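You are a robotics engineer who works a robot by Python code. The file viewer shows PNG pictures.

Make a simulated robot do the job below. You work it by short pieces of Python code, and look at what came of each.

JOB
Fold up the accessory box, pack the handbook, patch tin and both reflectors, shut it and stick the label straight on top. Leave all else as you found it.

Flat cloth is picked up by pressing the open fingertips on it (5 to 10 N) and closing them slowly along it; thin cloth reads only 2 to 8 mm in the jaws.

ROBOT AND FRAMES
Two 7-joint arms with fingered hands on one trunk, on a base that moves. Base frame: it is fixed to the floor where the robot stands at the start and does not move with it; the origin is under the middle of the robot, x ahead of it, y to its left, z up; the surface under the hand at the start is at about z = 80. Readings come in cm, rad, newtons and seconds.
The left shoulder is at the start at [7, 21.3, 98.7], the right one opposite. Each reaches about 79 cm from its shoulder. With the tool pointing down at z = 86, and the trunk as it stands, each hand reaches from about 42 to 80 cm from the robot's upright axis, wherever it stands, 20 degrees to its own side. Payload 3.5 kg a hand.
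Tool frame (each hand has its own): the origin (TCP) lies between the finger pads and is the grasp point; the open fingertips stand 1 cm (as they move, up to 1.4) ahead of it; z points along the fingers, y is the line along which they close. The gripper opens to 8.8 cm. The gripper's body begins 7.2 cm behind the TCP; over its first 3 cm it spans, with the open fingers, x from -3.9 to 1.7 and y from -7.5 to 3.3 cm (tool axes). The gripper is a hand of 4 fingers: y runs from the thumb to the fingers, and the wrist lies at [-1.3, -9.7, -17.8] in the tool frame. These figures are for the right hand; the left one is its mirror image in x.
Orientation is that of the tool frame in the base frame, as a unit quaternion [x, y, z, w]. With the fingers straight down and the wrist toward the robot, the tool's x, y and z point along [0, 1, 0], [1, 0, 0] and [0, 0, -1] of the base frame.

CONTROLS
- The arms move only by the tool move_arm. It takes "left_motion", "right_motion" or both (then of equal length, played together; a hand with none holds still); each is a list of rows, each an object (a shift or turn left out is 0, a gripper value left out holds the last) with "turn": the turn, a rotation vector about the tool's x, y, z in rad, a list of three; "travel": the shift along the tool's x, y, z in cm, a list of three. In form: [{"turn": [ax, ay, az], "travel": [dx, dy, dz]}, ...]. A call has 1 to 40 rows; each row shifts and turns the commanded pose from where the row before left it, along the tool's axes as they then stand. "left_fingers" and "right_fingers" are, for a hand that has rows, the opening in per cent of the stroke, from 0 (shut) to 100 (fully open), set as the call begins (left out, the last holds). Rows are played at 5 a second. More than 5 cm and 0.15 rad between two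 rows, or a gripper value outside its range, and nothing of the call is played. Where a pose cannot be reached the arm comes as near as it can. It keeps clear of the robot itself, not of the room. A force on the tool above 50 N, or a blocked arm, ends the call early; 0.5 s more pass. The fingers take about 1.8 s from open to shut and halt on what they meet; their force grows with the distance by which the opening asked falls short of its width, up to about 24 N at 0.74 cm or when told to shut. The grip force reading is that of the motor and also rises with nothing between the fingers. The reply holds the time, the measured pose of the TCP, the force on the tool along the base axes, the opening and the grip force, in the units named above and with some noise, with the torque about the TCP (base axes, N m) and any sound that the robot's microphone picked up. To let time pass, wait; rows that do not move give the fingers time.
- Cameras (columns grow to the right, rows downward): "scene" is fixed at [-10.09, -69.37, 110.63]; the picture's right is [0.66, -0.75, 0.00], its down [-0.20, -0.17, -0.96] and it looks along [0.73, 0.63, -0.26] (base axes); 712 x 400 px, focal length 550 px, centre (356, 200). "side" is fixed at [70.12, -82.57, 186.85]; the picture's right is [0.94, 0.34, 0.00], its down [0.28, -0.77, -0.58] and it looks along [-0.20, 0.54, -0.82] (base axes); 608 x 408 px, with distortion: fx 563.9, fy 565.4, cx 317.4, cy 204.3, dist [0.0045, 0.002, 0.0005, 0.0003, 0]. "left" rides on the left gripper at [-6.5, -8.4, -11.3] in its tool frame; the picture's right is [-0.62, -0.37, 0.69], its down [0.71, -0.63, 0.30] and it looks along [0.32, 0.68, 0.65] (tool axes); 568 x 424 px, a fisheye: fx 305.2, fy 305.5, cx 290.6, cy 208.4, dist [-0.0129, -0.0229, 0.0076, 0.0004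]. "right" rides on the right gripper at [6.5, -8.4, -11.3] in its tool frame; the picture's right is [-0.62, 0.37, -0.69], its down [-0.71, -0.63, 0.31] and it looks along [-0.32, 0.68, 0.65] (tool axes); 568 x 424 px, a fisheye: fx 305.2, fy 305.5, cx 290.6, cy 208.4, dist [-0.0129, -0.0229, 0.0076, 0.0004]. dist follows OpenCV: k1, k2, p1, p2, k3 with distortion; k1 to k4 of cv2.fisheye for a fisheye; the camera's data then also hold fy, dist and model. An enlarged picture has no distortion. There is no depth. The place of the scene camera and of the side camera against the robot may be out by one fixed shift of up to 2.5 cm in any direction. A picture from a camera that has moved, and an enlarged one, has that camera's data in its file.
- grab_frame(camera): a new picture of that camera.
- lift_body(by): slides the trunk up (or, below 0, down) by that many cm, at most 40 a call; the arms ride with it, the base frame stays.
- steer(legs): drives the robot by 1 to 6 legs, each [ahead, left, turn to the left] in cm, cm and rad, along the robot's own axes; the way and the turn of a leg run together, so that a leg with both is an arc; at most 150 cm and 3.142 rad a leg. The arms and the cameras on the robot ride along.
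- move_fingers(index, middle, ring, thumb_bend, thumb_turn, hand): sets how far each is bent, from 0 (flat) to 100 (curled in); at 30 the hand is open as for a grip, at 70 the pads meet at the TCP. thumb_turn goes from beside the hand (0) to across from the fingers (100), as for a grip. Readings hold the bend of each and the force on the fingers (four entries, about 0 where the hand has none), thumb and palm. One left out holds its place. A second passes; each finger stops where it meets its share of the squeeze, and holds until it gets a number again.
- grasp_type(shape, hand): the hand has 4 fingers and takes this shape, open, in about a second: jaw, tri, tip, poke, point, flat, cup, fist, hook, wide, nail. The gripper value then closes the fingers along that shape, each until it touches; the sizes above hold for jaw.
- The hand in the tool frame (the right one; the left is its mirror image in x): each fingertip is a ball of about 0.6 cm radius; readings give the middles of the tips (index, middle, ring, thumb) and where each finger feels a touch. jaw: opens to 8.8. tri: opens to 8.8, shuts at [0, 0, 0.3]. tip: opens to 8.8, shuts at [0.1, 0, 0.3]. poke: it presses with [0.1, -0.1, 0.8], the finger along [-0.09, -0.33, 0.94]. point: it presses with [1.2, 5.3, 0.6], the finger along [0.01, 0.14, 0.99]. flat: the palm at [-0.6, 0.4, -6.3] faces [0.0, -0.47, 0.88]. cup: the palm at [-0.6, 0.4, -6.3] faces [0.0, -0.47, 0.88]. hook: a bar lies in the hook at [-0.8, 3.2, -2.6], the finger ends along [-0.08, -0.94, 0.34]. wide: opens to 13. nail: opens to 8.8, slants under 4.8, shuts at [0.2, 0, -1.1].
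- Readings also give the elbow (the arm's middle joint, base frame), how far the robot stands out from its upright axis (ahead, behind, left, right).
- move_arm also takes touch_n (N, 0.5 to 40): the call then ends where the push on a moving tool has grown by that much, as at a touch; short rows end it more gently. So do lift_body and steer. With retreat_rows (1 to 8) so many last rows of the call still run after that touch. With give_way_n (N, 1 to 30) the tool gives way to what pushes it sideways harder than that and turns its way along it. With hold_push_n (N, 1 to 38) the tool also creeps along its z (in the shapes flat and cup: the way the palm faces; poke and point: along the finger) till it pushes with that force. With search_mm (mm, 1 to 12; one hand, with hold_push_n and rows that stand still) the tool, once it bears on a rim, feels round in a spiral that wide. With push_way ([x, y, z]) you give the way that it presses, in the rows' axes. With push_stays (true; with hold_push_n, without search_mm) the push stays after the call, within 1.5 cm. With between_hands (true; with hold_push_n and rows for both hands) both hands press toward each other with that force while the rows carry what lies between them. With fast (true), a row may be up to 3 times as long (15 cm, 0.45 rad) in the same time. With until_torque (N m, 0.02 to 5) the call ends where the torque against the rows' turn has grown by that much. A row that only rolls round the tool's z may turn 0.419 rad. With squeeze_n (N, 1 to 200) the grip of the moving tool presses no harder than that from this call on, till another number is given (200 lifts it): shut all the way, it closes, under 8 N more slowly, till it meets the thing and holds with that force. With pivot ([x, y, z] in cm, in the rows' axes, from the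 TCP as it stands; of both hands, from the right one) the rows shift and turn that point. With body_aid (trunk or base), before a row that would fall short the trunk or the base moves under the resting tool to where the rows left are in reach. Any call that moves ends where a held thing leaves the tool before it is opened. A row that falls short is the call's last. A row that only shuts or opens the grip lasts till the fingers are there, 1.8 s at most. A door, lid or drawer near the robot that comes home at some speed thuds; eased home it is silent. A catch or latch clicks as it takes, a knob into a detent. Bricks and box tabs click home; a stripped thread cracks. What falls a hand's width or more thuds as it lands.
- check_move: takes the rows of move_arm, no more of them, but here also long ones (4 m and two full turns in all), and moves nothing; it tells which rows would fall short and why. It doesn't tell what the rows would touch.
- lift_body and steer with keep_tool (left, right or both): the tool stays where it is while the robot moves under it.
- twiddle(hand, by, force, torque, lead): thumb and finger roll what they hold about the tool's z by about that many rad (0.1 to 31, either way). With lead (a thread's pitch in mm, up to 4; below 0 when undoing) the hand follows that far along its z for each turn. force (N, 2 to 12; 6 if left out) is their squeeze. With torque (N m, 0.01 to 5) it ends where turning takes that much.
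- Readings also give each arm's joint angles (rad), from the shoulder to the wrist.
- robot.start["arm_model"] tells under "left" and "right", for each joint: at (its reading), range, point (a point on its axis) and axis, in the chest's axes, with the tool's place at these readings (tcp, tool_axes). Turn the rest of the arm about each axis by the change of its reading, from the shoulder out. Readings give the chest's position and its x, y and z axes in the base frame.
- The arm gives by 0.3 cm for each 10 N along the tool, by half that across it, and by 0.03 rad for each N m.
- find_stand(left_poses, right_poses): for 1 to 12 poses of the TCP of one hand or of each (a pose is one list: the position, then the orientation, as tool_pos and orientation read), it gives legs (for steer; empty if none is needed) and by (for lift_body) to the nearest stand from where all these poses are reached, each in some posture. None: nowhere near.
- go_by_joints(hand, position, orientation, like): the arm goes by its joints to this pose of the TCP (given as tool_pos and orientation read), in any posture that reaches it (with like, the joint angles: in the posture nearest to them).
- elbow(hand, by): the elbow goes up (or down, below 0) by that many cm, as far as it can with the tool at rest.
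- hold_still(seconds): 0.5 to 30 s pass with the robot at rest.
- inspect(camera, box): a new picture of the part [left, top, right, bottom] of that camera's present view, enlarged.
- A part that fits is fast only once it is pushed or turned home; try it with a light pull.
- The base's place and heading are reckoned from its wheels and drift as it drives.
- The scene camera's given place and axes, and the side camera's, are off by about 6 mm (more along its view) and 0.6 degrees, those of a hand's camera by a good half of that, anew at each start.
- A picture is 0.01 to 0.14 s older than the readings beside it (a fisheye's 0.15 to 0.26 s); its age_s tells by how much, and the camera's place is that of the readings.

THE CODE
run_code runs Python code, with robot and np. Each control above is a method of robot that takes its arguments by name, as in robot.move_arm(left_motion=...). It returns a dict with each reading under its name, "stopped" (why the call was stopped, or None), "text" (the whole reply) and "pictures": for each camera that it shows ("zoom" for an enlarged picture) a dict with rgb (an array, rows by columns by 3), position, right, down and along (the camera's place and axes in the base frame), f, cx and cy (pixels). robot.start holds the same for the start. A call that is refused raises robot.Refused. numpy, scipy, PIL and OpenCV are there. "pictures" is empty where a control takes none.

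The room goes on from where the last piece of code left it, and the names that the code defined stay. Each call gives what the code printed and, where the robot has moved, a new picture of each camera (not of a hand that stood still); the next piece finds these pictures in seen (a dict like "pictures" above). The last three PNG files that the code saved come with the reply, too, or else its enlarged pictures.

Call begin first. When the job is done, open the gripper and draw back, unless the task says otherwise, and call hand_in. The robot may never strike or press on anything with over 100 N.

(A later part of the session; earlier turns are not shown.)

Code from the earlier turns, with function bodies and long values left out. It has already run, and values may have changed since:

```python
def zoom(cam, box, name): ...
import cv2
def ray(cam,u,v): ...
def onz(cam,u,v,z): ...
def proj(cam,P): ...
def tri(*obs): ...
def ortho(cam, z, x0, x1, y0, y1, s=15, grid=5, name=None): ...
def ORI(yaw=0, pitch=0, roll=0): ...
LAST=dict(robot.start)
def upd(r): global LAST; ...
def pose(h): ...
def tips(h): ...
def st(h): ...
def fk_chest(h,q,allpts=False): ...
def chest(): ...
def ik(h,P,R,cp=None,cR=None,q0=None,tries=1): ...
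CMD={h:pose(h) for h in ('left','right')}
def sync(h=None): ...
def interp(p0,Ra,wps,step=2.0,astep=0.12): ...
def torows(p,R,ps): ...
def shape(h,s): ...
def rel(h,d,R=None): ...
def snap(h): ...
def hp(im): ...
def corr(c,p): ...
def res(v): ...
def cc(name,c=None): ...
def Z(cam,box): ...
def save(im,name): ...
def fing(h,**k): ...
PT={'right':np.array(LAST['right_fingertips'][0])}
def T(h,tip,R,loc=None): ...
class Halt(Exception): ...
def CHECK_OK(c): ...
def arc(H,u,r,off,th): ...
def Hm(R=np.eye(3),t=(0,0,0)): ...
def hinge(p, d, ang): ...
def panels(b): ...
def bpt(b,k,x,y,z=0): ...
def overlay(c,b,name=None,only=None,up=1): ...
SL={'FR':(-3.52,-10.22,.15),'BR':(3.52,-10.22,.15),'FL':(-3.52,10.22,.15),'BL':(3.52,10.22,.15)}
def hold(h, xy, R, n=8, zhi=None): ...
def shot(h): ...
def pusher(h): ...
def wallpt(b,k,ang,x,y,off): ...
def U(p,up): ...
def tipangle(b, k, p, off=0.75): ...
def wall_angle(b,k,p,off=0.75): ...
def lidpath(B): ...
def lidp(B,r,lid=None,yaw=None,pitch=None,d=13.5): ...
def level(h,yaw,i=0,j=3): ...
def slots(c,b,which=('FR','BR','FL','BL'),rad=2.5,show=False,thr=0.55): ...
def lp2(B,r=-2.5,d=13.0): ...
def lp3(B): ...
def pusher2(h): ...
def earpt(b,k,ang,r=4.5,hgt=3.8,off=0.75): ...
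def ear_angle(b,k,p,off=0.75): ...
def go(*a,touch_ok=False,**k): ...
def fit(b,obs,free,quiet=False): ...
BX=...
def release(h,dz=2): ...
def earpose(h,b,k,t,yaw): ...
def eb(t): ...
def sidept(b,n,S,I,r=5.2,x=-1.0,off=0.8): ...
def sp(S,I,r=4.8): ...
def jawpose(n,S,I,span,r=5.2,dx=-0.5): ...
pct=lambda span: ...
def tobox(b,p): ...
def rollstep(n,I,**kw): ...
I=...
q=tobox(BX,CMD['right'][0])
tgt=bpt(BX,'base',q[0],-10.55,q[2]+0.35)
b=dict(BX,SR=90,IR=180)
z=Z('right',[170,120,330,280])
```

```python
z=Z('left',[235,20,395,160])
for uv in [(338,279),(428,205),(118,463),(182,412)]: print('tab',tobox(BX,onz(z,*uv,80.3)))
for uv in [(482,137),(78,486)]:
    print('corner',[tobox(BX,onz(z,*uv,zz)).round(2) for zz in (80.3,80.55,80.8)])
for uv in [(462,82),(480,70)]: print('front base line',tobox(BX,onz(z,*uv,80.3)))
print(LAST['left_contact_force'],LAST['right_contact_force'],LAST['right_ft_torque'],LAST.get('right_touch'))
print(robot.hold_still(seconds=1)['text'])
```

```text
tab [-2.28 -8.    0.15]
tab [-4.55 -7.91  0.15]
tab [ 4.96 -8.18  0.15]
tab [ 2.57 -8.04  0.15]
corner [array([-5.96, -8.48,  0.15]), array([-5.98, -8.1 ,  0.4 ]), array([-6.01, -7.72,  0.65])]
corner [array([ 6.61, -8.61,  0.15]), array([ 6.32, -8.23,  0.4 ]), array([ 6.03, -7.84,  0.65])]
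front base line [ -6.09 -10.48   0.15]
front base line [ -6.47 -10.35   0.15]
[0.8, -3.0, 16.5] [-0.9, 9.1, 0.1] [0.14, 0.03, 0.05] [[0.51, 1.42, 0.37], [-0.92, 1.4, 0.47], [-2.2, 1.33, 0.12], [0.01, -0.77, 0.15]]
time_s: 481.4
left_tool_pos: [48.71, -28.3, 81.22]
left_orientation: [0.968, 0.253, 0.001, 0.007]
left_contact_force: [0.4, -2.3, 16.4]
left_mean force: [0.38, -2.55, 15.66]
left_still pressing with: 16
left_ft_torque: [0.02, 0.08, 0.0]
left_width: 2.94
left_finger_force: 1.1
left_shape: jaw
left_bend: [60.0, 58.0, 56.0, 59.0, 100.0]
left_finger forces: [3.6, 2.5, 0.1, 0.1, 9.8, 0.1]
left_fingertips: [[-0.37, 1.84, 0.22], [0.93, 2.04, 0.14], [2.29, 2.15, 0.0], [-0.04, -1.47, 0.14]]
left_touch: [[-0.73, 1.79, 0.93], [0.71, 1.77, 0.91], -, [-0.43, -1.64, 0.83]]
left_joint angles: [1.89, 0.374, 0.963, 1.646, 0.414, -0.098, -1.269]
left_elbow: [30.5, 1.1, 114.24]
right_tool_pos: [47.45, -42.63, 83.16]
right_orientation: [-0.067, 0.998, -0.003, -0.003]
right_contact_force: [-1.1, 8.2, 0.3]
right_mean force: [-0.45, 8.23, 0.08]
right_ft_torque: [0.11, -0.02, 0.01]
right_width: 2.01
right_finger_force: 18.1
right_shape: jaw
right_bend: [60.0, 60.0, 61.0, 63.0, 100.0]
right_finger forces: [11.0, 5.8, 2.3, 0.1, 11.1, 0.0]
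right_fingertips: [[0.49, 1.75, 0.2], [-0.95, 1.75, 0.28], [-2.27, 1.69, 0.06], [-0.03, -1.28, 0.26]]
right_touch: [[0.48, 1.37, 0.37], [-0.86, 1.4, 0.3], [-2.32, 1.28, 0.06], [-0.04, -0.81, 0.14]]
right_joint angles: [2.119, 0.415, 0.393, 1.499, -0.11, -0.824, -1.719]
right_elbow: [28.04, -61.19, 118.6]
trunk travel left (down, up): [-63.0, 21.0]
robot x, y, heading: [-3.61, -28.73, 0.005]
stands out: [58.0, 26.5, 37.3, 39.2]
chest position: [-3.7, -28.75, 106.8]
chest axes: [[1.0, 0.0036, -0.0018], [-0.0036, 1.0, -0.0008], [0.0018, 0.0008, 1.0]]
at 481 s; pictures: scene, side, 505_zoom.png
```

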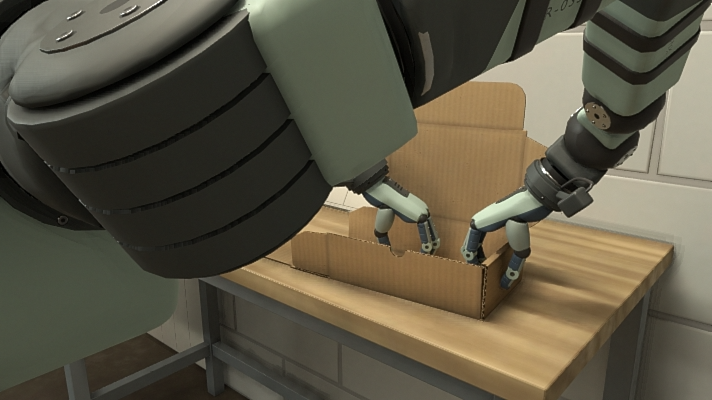

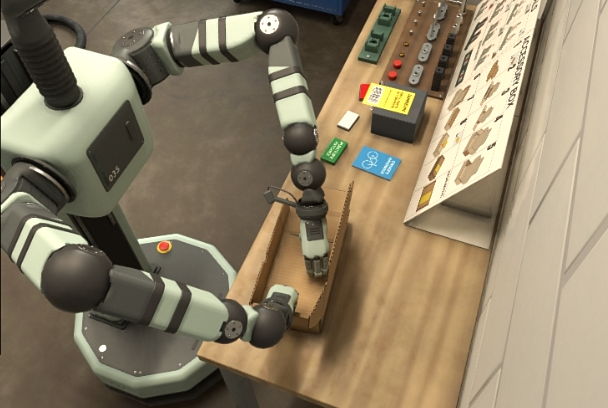

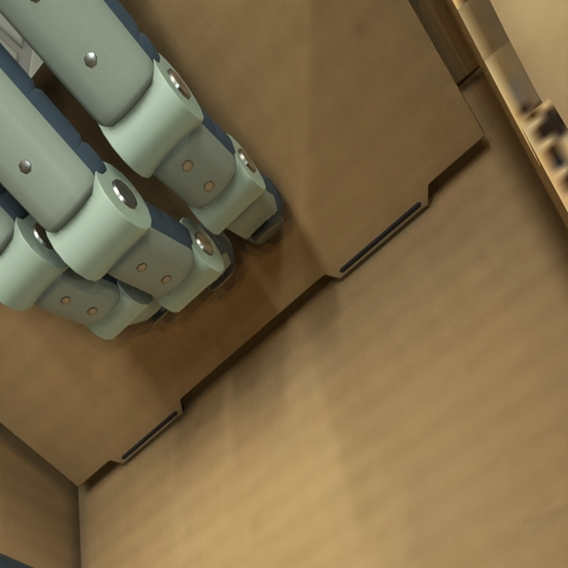

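```python
Rj=ORI(BX['yaw']+90,0)
go(right=[(bpt(BX,'base',-1.39,-9.9,2.9),Rj)],step=0.15,rf=30,pad=3,okstop=True)
go(right=[(bpt(BX,'base',-1.39,-9.68,1.55),Rj)],step=0.2,rf=35,pad=2,okstop=True,touch_n=8)
print([tobox(BX,t).round(2) for t in tips('right')])
r=go(right=[],rf=0,squeeze_n=24,pad=6,okstop=True)
print([tobox(BX,t).round(2) for t in tips('right')],LAST['right_finger_force'],LAST['right_ft_torque'])
z=Z('left',[235,20,395,160]); save(cv2.convertScaleAbs(z['rgb'],alpha=1.5),'a.png')
```

```text
right pos [ 47.44 -42.33  82.97] F [-0.2 -0.8  0.3] w 2.78 ff [0.6, 0.2, 0.2, 0.0, 0.9, 0.0]
right pos [ 47.38 -42.06  81.68] F [0.  0.  0.5] w 3.2 ff [0.3, 0.2, 0.3, 0.0, 0.8, 0.0]
[array([-1.89, -7.58,  1.27]), array([-0.62, -7.5 ,  1.19]), array([ 0.81, -7.69,  1.46]), array([ -1.49, -11.66,   1.34])]
right pos [ 47.4  -42.54  81.46] F [ 0.1 -5.7  0.1] w 1.2 ff [8.8, 3.5, 0.0, 0.0, 18.2, 0.1]
  !! off right 0.69 0.015 [-0.07 -0.64 -0.24]
[array([-1.89, -9.35,  1.15]), array([-0.59, -9.28,  1.17]), array([ 0.76, -9.25,  1.41]), array([ -1.72, -11.05,   1.34])] 23.8 [-0.03, 0.03, 0.0]
at 488 s; pictures: scene, right, side, a.png
```

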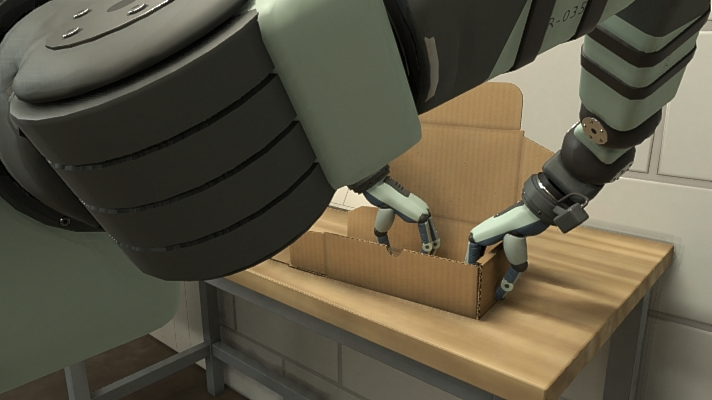

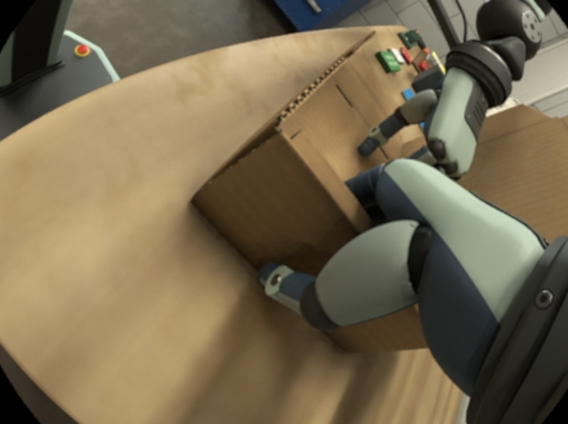

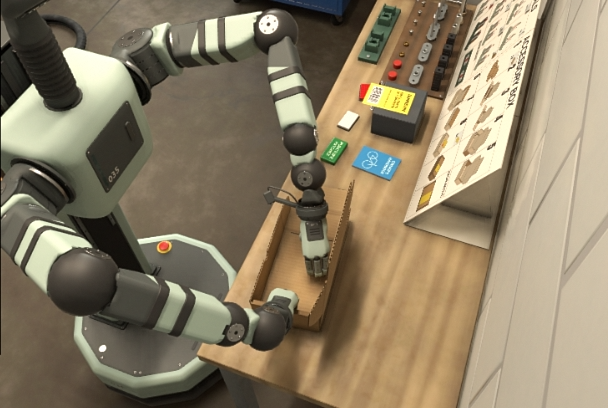

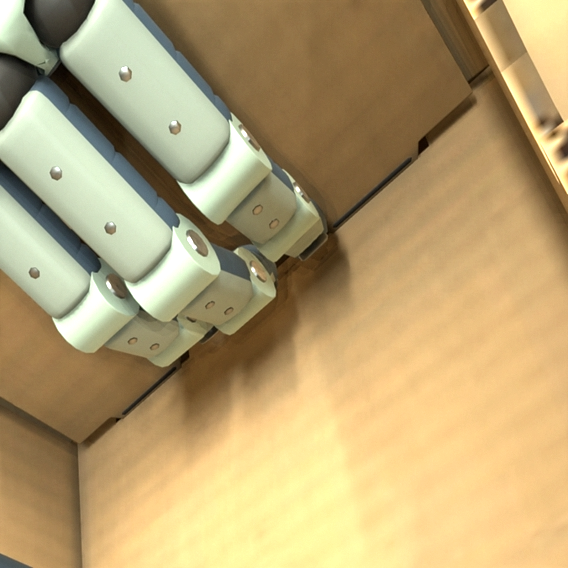

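```python
print(r['text'][-600:])
c=shot('left'); BX2=fit(BX,slots(c,BX,('FL','BL'),show=True),['x','y','yaw'])
z=Z('left',[235,20,395,160])
for uv in [(336,230),(415,160),(120,418),(182,366)]: print('tab',tobox(BX2,onz(z,*uv,80.3)))
print([tobox(BX2,t).round(2) for t in tips('right')])
sync('right')
r=go(right=[rel('right',(0.08,-0.6,0))],step=0.15,pad=4,okstop=True)
print([tobox(BX2,t).round(2) for t in tips('right')],LAST['right_finger_force'],LAST['right_ft_torque'])
z=Z('left',[235,20,395,160]); save(cv2.convertScaleAbs(z['rgb'],alpha=1.5),'a.png')
```

```text
_fingertips: [[0.35, 0.96, 0.15], [-0.95, 1.03, 0.12], [-2.3, 1.06, -0.13], [0.17, -0.74, -0.02]]
right_touch: [[0.35, 0.57, 0.22], [-0.88, 0.47, 0.25], -, [0.02, -0.26, 0.03]]
right_joint angles: [2.086, 0.401, 0.387, 1.496, -0.112, -0.789, -1.721]
right_elbow: [28.52, -60.73, 118.3]
right joints allow a turn about the tool's z of: [3.491, -2.269]
trunk travel left (down, up): [-63.0, 21.0]
robot x, y, heading: [-3.61, -28.74, 0.005]
stands out: [57.9, 26.5, 37.1, 39.1]
chest position: [-3.66, -29.01, 106.74]
chest axes: [[1.0, 0.0035, -0.0019], [-0.0035, 1.0, 0.0014], [0.0019, -0.0014, 1.0]]
FL 0.77 [ 0.1  0.6 -0. ]
BL 0.81 [ 0.05  0.55 -0.  ]
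{'x': 47.66, 'y': -31.55, 'yaw': 6.91} res [ 0.4 -0.1 -0.6  0.1]
tab [-2.72 -9.88  0.15]
tab [-4.79 -9.87  0.15]
tab [  4.53 -10.04   0.15]
tab [ 2.17 -9.92  0.15]
[array([-1.93, -9.92,  1.15]), array([-0.63, -9.85,  1.17]), array([ 0.72, -9.81,  1.41]), array([ -1.75, -11.62,   1.34])]
right pos [ 47.63 -42.55  81.44] F [0.2 4.7 0.3] w 0.88 ff [15.5, 5.6, 1.9, 0.0, 18.7, 0.0]
  !! off right 0.61 0.008 [ 0.15  0.59 -0.02]
[array([ -2.41, -10.15,   1.06]), array([ -0.46, -10.12,   1.02]), array([  0.83, -10.01,   1.47]), array([ -1.56, -11.64,   1.14])] 23.6 [0.03, -0.03, -0.05]
at 490 s; pictures: scene, right, side, a.png
```

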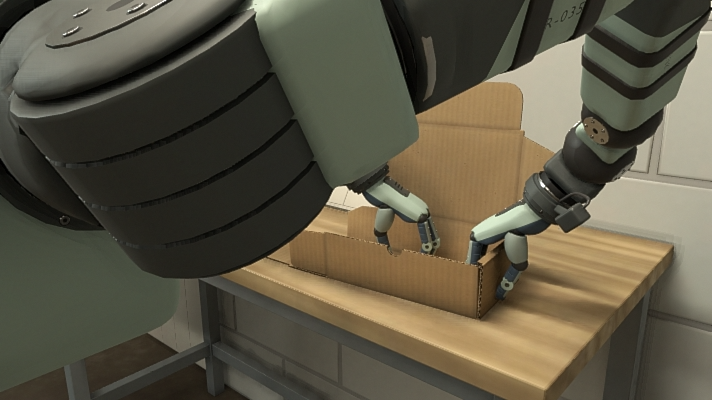

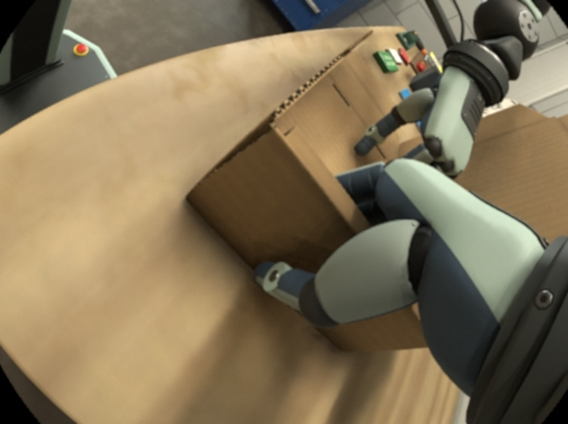

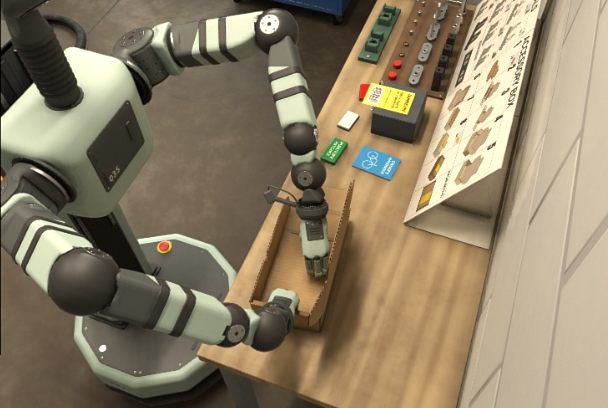

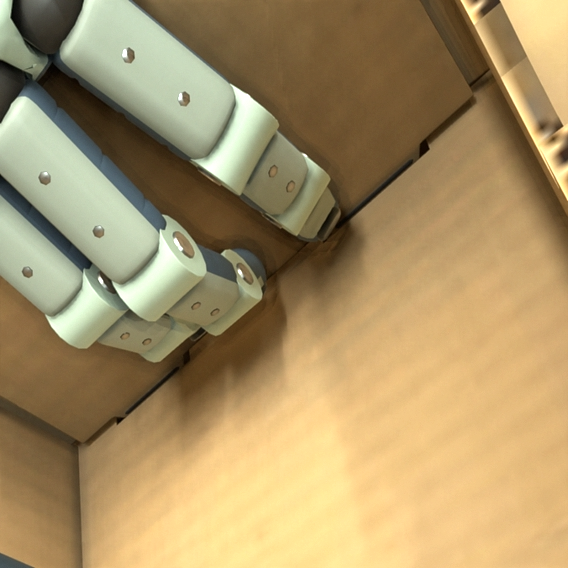

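```python
BX.update(BX2)
sync('right')
r=go(right=[(bpt(BX,'base',-1.5,-10.3,1.6),Rj)],step=0.2,rf=40,pad=5,okstop=True)
print([tobox(BX,t).round(2) for t in tips('right')])
print(r['text'][-300:])
z=Z('left',[235,20,395,160]); save(cv2.convertScaleAbs(z['rgb'],alpha=1.5),'a.png')
z=Z('scene',[455,235,545,325]); save(z['rgb'],'b.png')
```

```text
right pos [ 47.37 -42.08  81.86] F [-1.4 -0.2 -0.5] w 3.46 ff [0.0, 0.0, 0.0, 0.0, 0.1, 0.0]
  TXT ['heard: click, click']
[array([-2.1 , -8.17,  1.38]), array([-0.63, -8.02,  1.39]), array([ 0.72, -7.94,  1.74]), array([ -1.5 , -12.84,   1.54])]
e tool's z of: [3.491, -2.269]
trunk travel left (down, up): [-63.0, 21.0]
robot x, y, heading: [-3.61, -28.73, 0.005]
stands out: [57.8, 26.5, 37.2, 39.0]
chest position: [-3.72, -28.83, 106.69]
chest axes: [[1.0, 0.0036, -0.0019], [-0.0036, 1.0, 0.0004], [0.0019, -0.0004, 1.0]]
heard: click, click
at 492 s; pictures: scene, right, side, a.png, b.png
```

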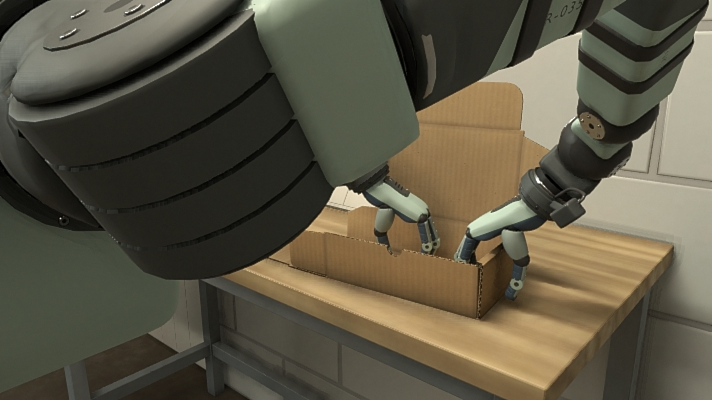

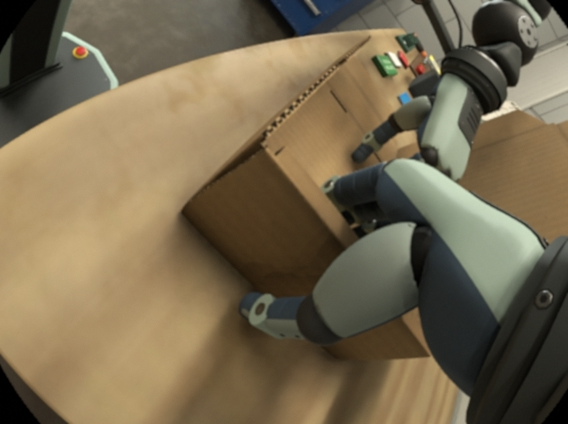

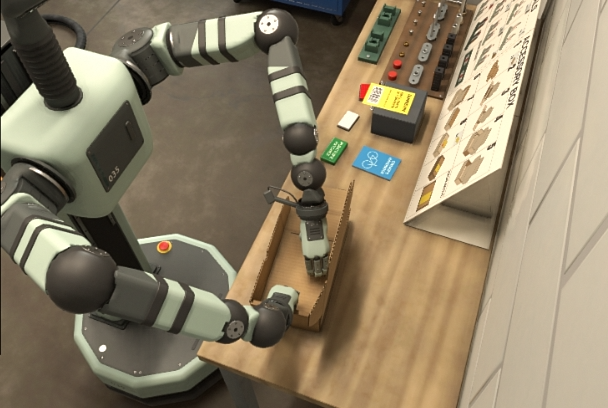

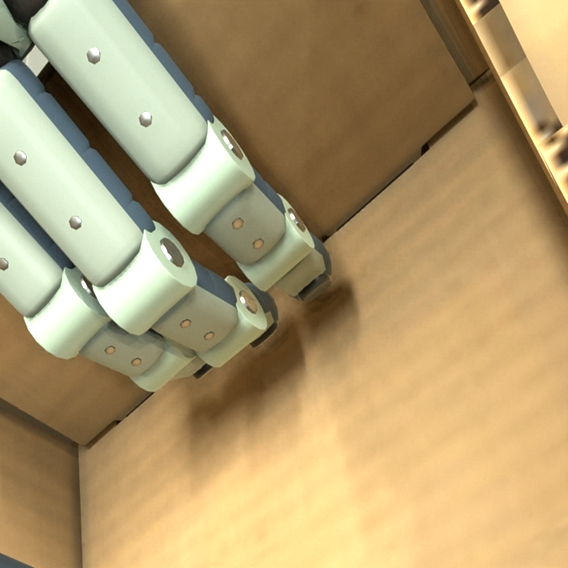

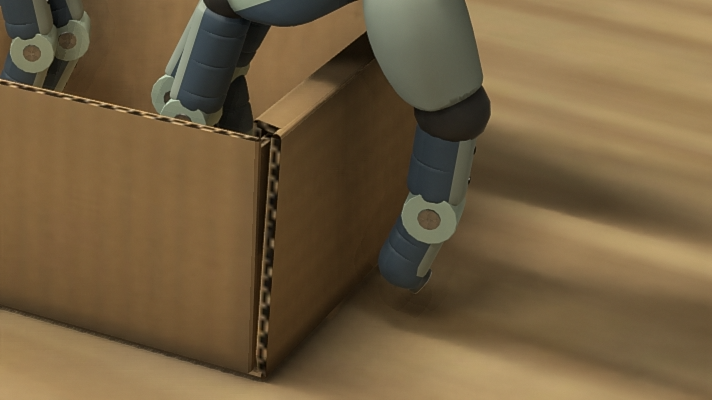

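```python
BX.update(SR=90,IR=180,B=88,eFR=90,eBR=90)
release('left',2)
go(left=[rel('left',(-1,1,9)),((40,-8,96),ORI(-70,0))],step=2,quiet=True,okstop=True)
g=bpt(BX,'base',-1.0,-10.6,4.0)
go(right=[(g,Rj)],step=0.6,quiet=True)
go(right=[],rf=0,squeeze_n=14,pad=5)
B2=dict(BX,x=42.2,y=-35,yaw=14)
go(right=[(bpt(B2,'base',-1.0,-10.6,4.0),ORI(90+B2['yaw'],0))],step=0.4,astep=0.02)
go(right=[],rf=35,pad=4,okstop=True,quiet=True)
go(right=[rel('right',(0,0,6))],step=1.5,okstop=True,quiet=True)
z=Z('side',[150,170,380,400]); BX=fit(B2,slots(z,B2,('FL','BL'),show=True,thr=0.45),['x','y','yaw']); overlay(z,BX,'a.png',up=1.5)
overlay(shot('left'),BX,'b.png',up=2)
```

```text
!! off left 0.98 0.007 [-0.16  0.32 -0.91]
right pos [ 47.77 -42.38  84.35] F [ 0.4 -0.4 -0.3] w 0.4 ff [7.6, 3.1, 2.4, 0.1, 12.9, 0.0]
right pos [ 43.69 -45.7   84.4 ] F [ 0.8 -0.5 -0.4] w 0.44 ff [9.9, 2.4, 1.9, 0.0, 14.1, 0.0]
FL 0.67 [ 2.4  0.3 -0. ]
BL 0.26 [-0.95 -0.35 -0.  ]
fit: too few observations 1
at 509 s; pictures: scene, right, left, side, a.png, b.png
```

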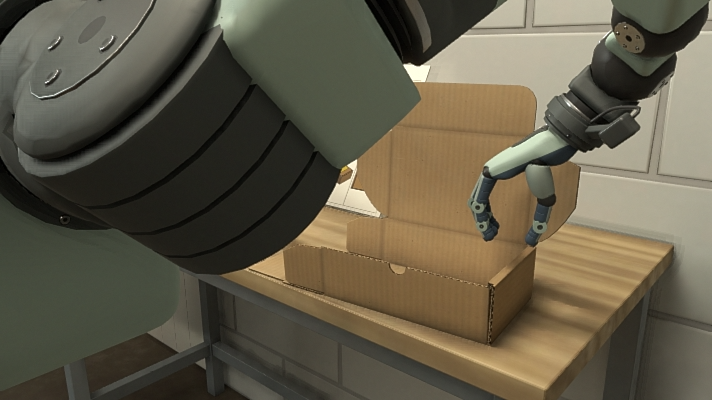

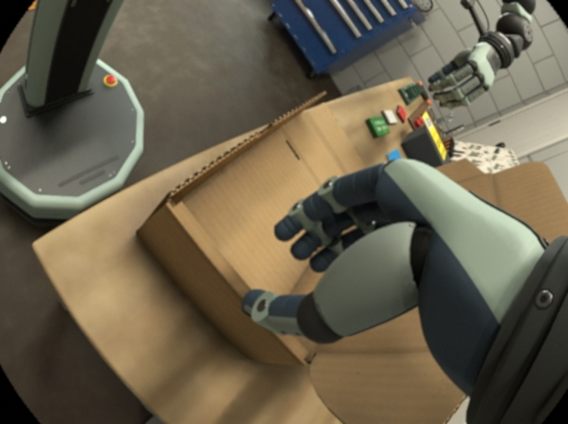

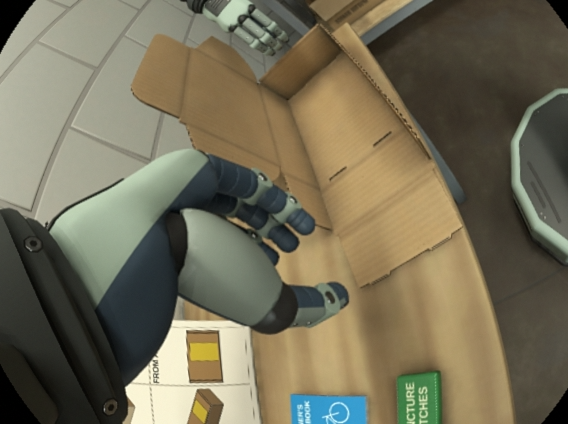

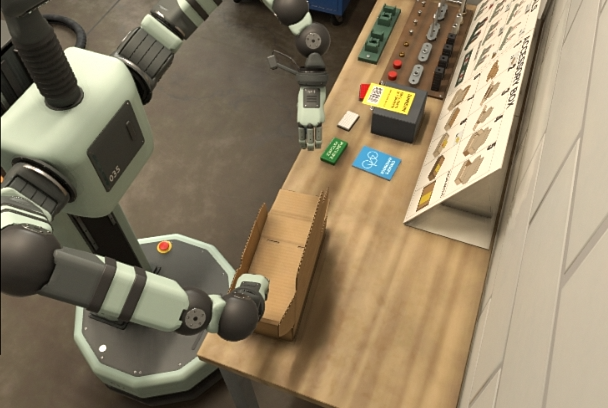

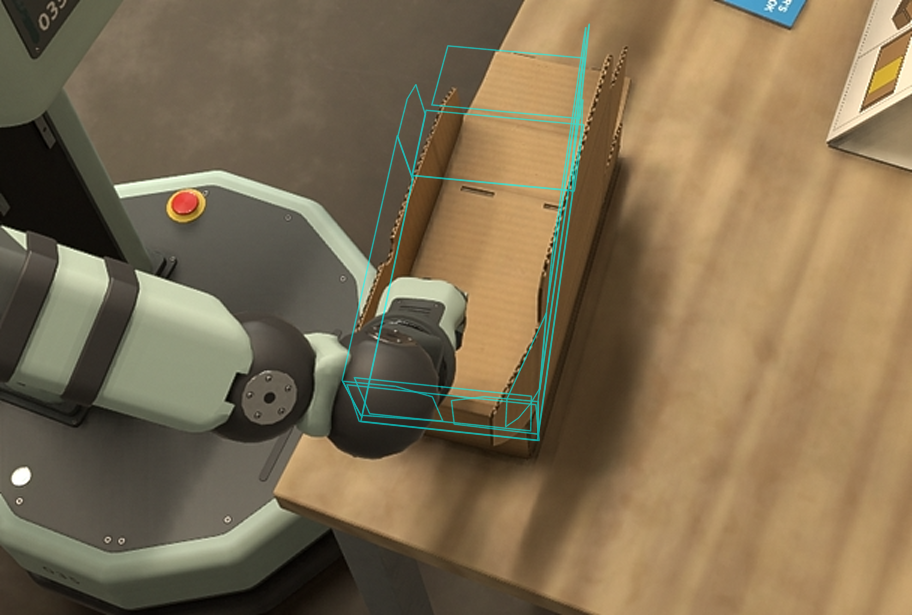

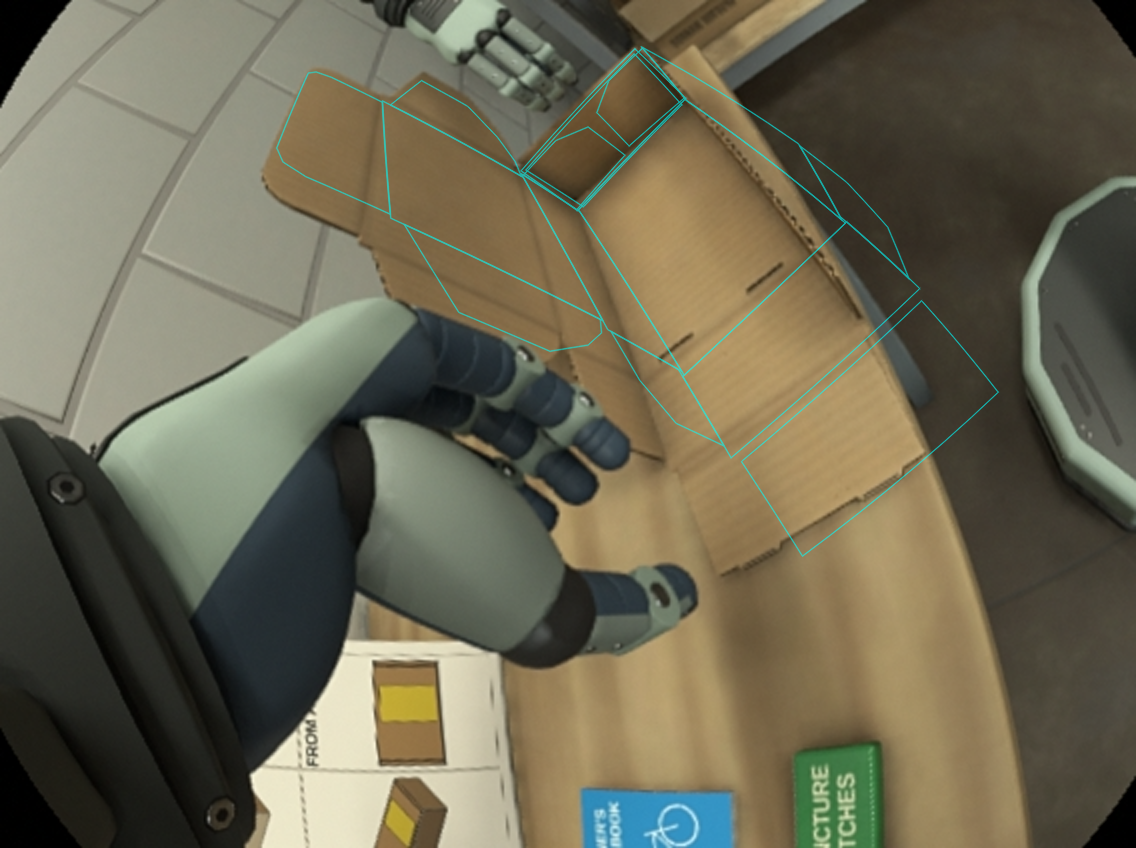

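```python
c=shot('left')
BX=fit(BX,[(c,'base',SL['FL'],U((765,277),2)),(c,'base',SL['BL'],U((676,346),2)),(c,'IL',(6.1,24.5,.15),U((724,574),2)),(c,'IL',(-6.1,24.5,.15),U((922,456),2))],['x','y','yaw'])
go(right=[rel('right',(-2,-4,3))],step=1.5,quiet=True)
def pusher2(h):
    shape(h,'flat'); upd(robot.hold_still(seconds=1.0))
    for i in range(6):
        fing(h,index=0,middle=100,ring=100)
        if LAST[h+'_bend'][1]>92: break
    PT[h]=np.array(LAST[h+'_fingertips'][0]); print(LAST[h+'_fingertips'],LAST[h+'_bend']); sync(h)
pusher2('left')
b=dict(BX,B=88)
P,R=earpose('left',b,'eBL',-18,-76)
go(left=[(P+[-1,4.5,6],R),(P+[-0.3,4,1.2],R),(P+[0,3,0.6],R),(P+[0,0,0.6],R)],step=1.3)
print(tips('left'))
z=Z('side',[170,130,400,360]); overlay(z,BX,'a.png',up=1.5)
```

```text
{'x': 43.53, 'y': -35.4, 'yaw': 6.35} res [ 0.4  0.3  0.4  0.2 -2.9  1.   1.7 -1.6]
[[-1.02, 8.34, -2.27], [0.8, -1.49, -3.71], [1.99, -2.04, -3.61], [-3.35, 4.67, -3.93]] [0.0, 93.0, 90.0, 33.0, 21.0]
left pos [ 48.96 -11.44  79.73] F [ 0.3 -1.2  0. ] w 3.09 ff [0.0, 0.1, 0.1, 0.0, 0.1, 0.0]
[[ 50.9  -19.61  82.04]
 [ 49.51 -10.58  84.52]
 [ 50.63  -9.92  85.  ]
 [ 47.43 -16.97  83.67]]
at 524 s; pictures: scene, right, left, side, a.png
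```

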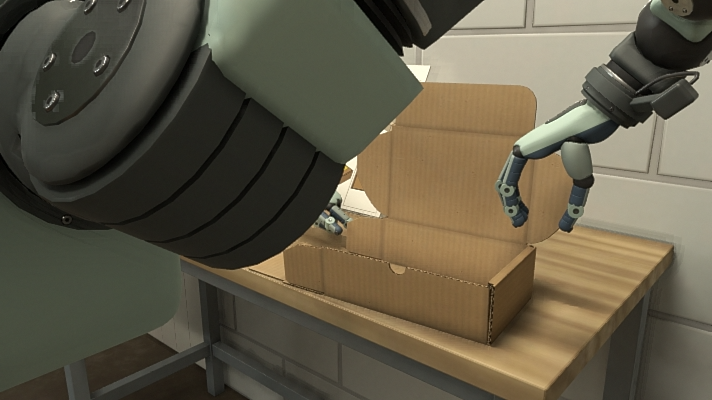

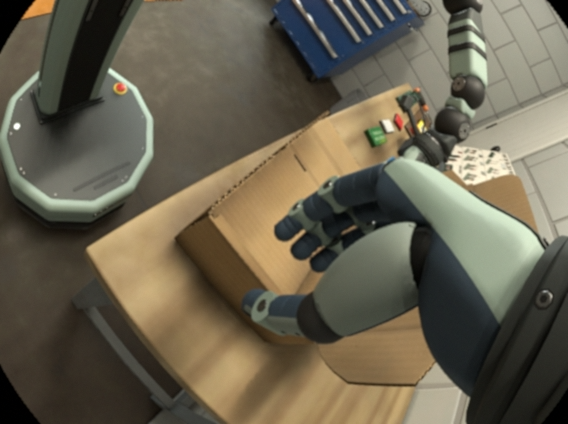

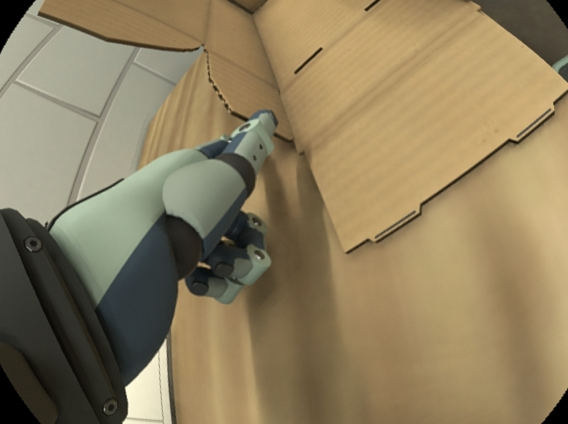

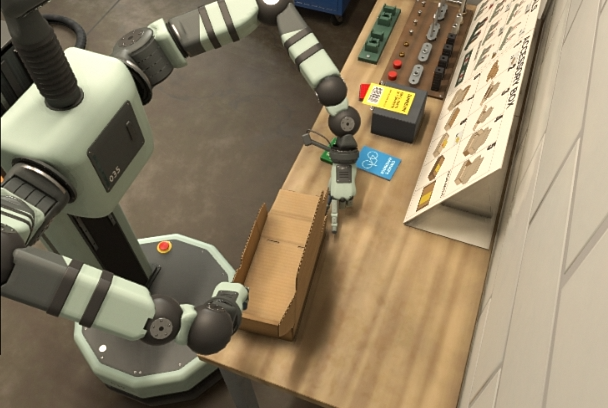

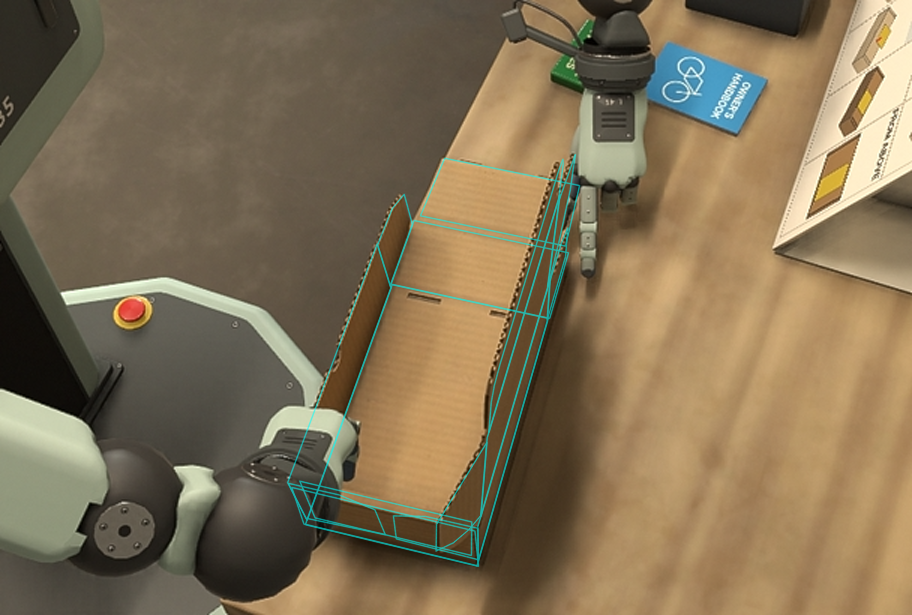

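```python
go(left=[rel('left',(-5.3,-1.0,0))],step=0.4,touch_n=4)
go(left=[rel('left',(1.5,0,0))],step=0.6,quiet=True)
B2=dict(BX,x=42,y=-35.8,yaw=14)
c=shot('left'); z=Z('side',[170,130,400,360])
BX=fit(B2,slots(z,B2,('FL','BL'),show=True,thr=0.5)+slots(c,B2,('FL','BL'),show=True,thr=0.6),['x','y','yaw']); overlay(z,BX,'a.png',up=1.5); overlay(c,BX,'b.png',up=2)
```

```text
left pos [ 43.73 -12.43  79.78] F [ 0.  -0.2  0. ] w 3.09 ff [0.1, 0.1, 0.1, 0.0, 0.1, 0.0]
FL 0.75 [-0.1  -0.75 -0.  ]
BL 0.77 [-0.35 -0.7  -0.  ]
FL 0.42 [ 1.65 -0.25 -0.  ]
BL 0.96 [ 0.4  -0.45 -0.  ]
{'x': 42.38, 'y': -36.37, 'yaw': 15.32} res [ 2.2  0.4  4.1  0.2  2.4 -2.9]
at 528 s; pictures: scene, left, side, a.png, b.png
```

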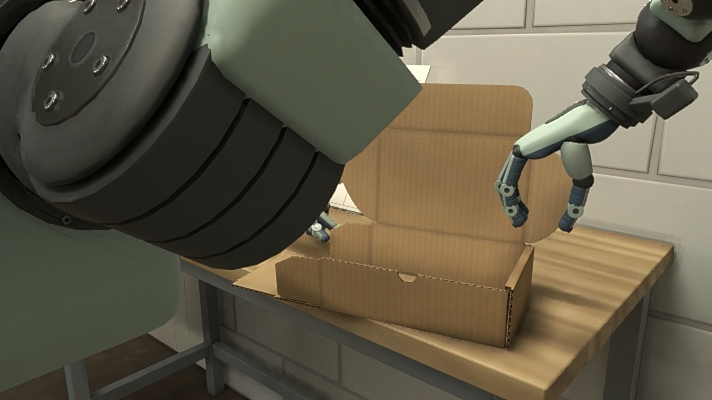

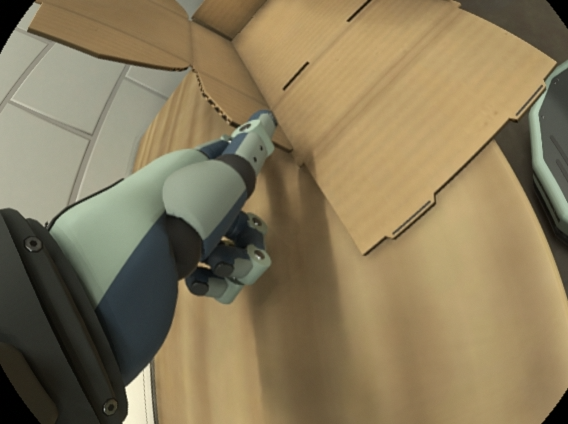

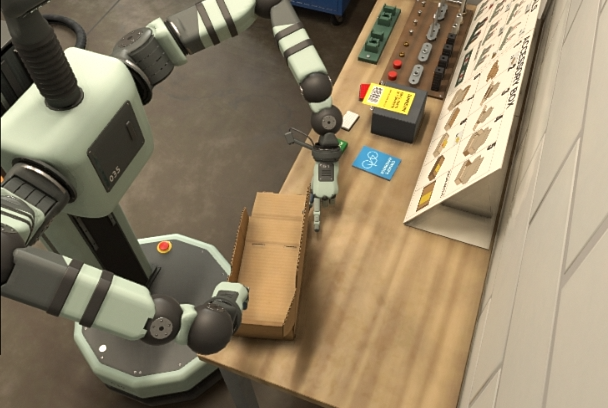

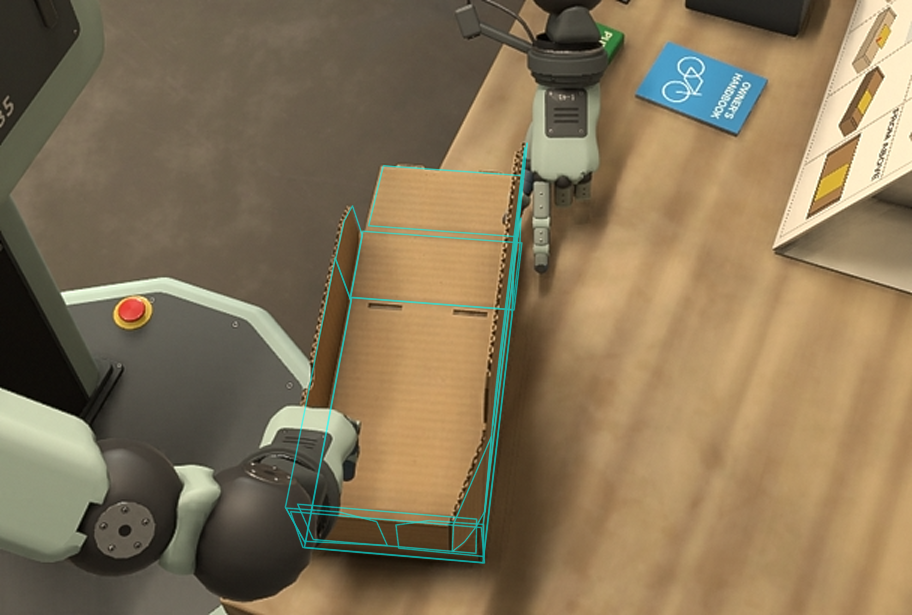

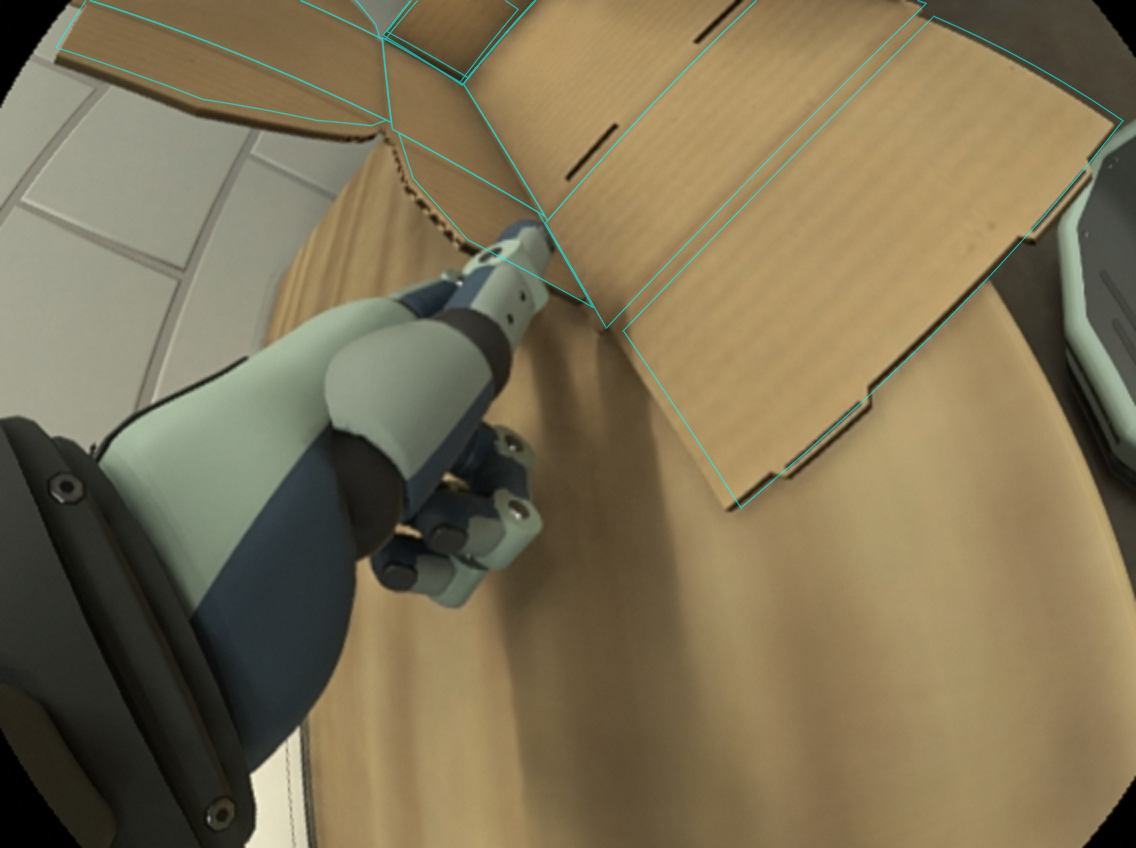

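```python
BX.update(x=42.35,y=-36.42,yaw=15.0)
Rh=ORI(70+BX['yaw'],0); p=bpt(BX,'base',0.8,-4.0)
go(right=[((p[0],p[1],90),Rh)],step=2,quiet=True)
hold('right',p[:2],Rh,n=16)
b=dict(BX,B=88)
def eb(t): return earpose('left',b,'eBL',t,-np.interp(t,[0,110],[78,93]))
go(left=[eb(-14)],step=0.8,touch_n=4); print(tips('left')[0])
go(left=[eb(t) for t in range(-8,41,8)],step=0.4,touch_n=4.5)
print(ear_angle(b,'eBL',tips('left')[0]),LAST.get('left_touch'))
go(left=[eb(t) for t in list(range(48,129,8))+[132]],step=0.45,touch_n=4.5)
a=ear_angle(b,'eBL',tips('left')[0]); print(a,LAST.get('left_touch'))
go(left=[eb(t) for t in (115,100,85,72)]+[T('left',bpt(b,'base',2,19,4.5),ORI(-90+b['yaw'],10))],step=1)
z=Z('side',[190,180,350,350]); overlay(z,dict(b,eBL=90),'a.png',up=1.5); overlay(shot('right'),dict(b,eBL=90),'b.png',up=2)
```

```text
TXT ['stopped in row 8 (right hand): TOUCH']
right pos [ 44.21 -40.31  81.24] F [-0.8 -1.9 16.4] w 3.03 ff [6.8, 0.1, 0.1, 0.0, 9.0, 0.0]
left pos [ 44.05 -11.82  79.01] F [ 0.1  0.  -0.8] w 3.06 ff [0.0, 0.0, 0.0, 0.0, 0.1, 0.1]
[ 46.93 -19.7   81.33]
left pos [ 40.68 -13.19  79.62] F [ 1.8  0.4 -0.6] w 2.83 ff [1.1, 0.1, 0.0, 0.0, 0.0, 0.1]
(37.7, 5.25) [[-1.65, 8.52, -1.74], None, None, None]
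left pos [ 42.46 -20.67  79.69] F [-1.2  0.3 -0.1] w 2.81 ff [1.0, 0.1, 0.0, 0.0, 0.0, 0.0]
(130.1, 4.94) [[-1.0, 8.78, -2.1], None, None, None]
left pos [38.6  -9.83 80.82] F [-0.7  0.7  0.1] w 3.0 ff [0.0, 0.0, 0.0, 0.0, 0.0, 0.0]
at 549 s; pictures: scene, right, left, side, a.png, b.png
```

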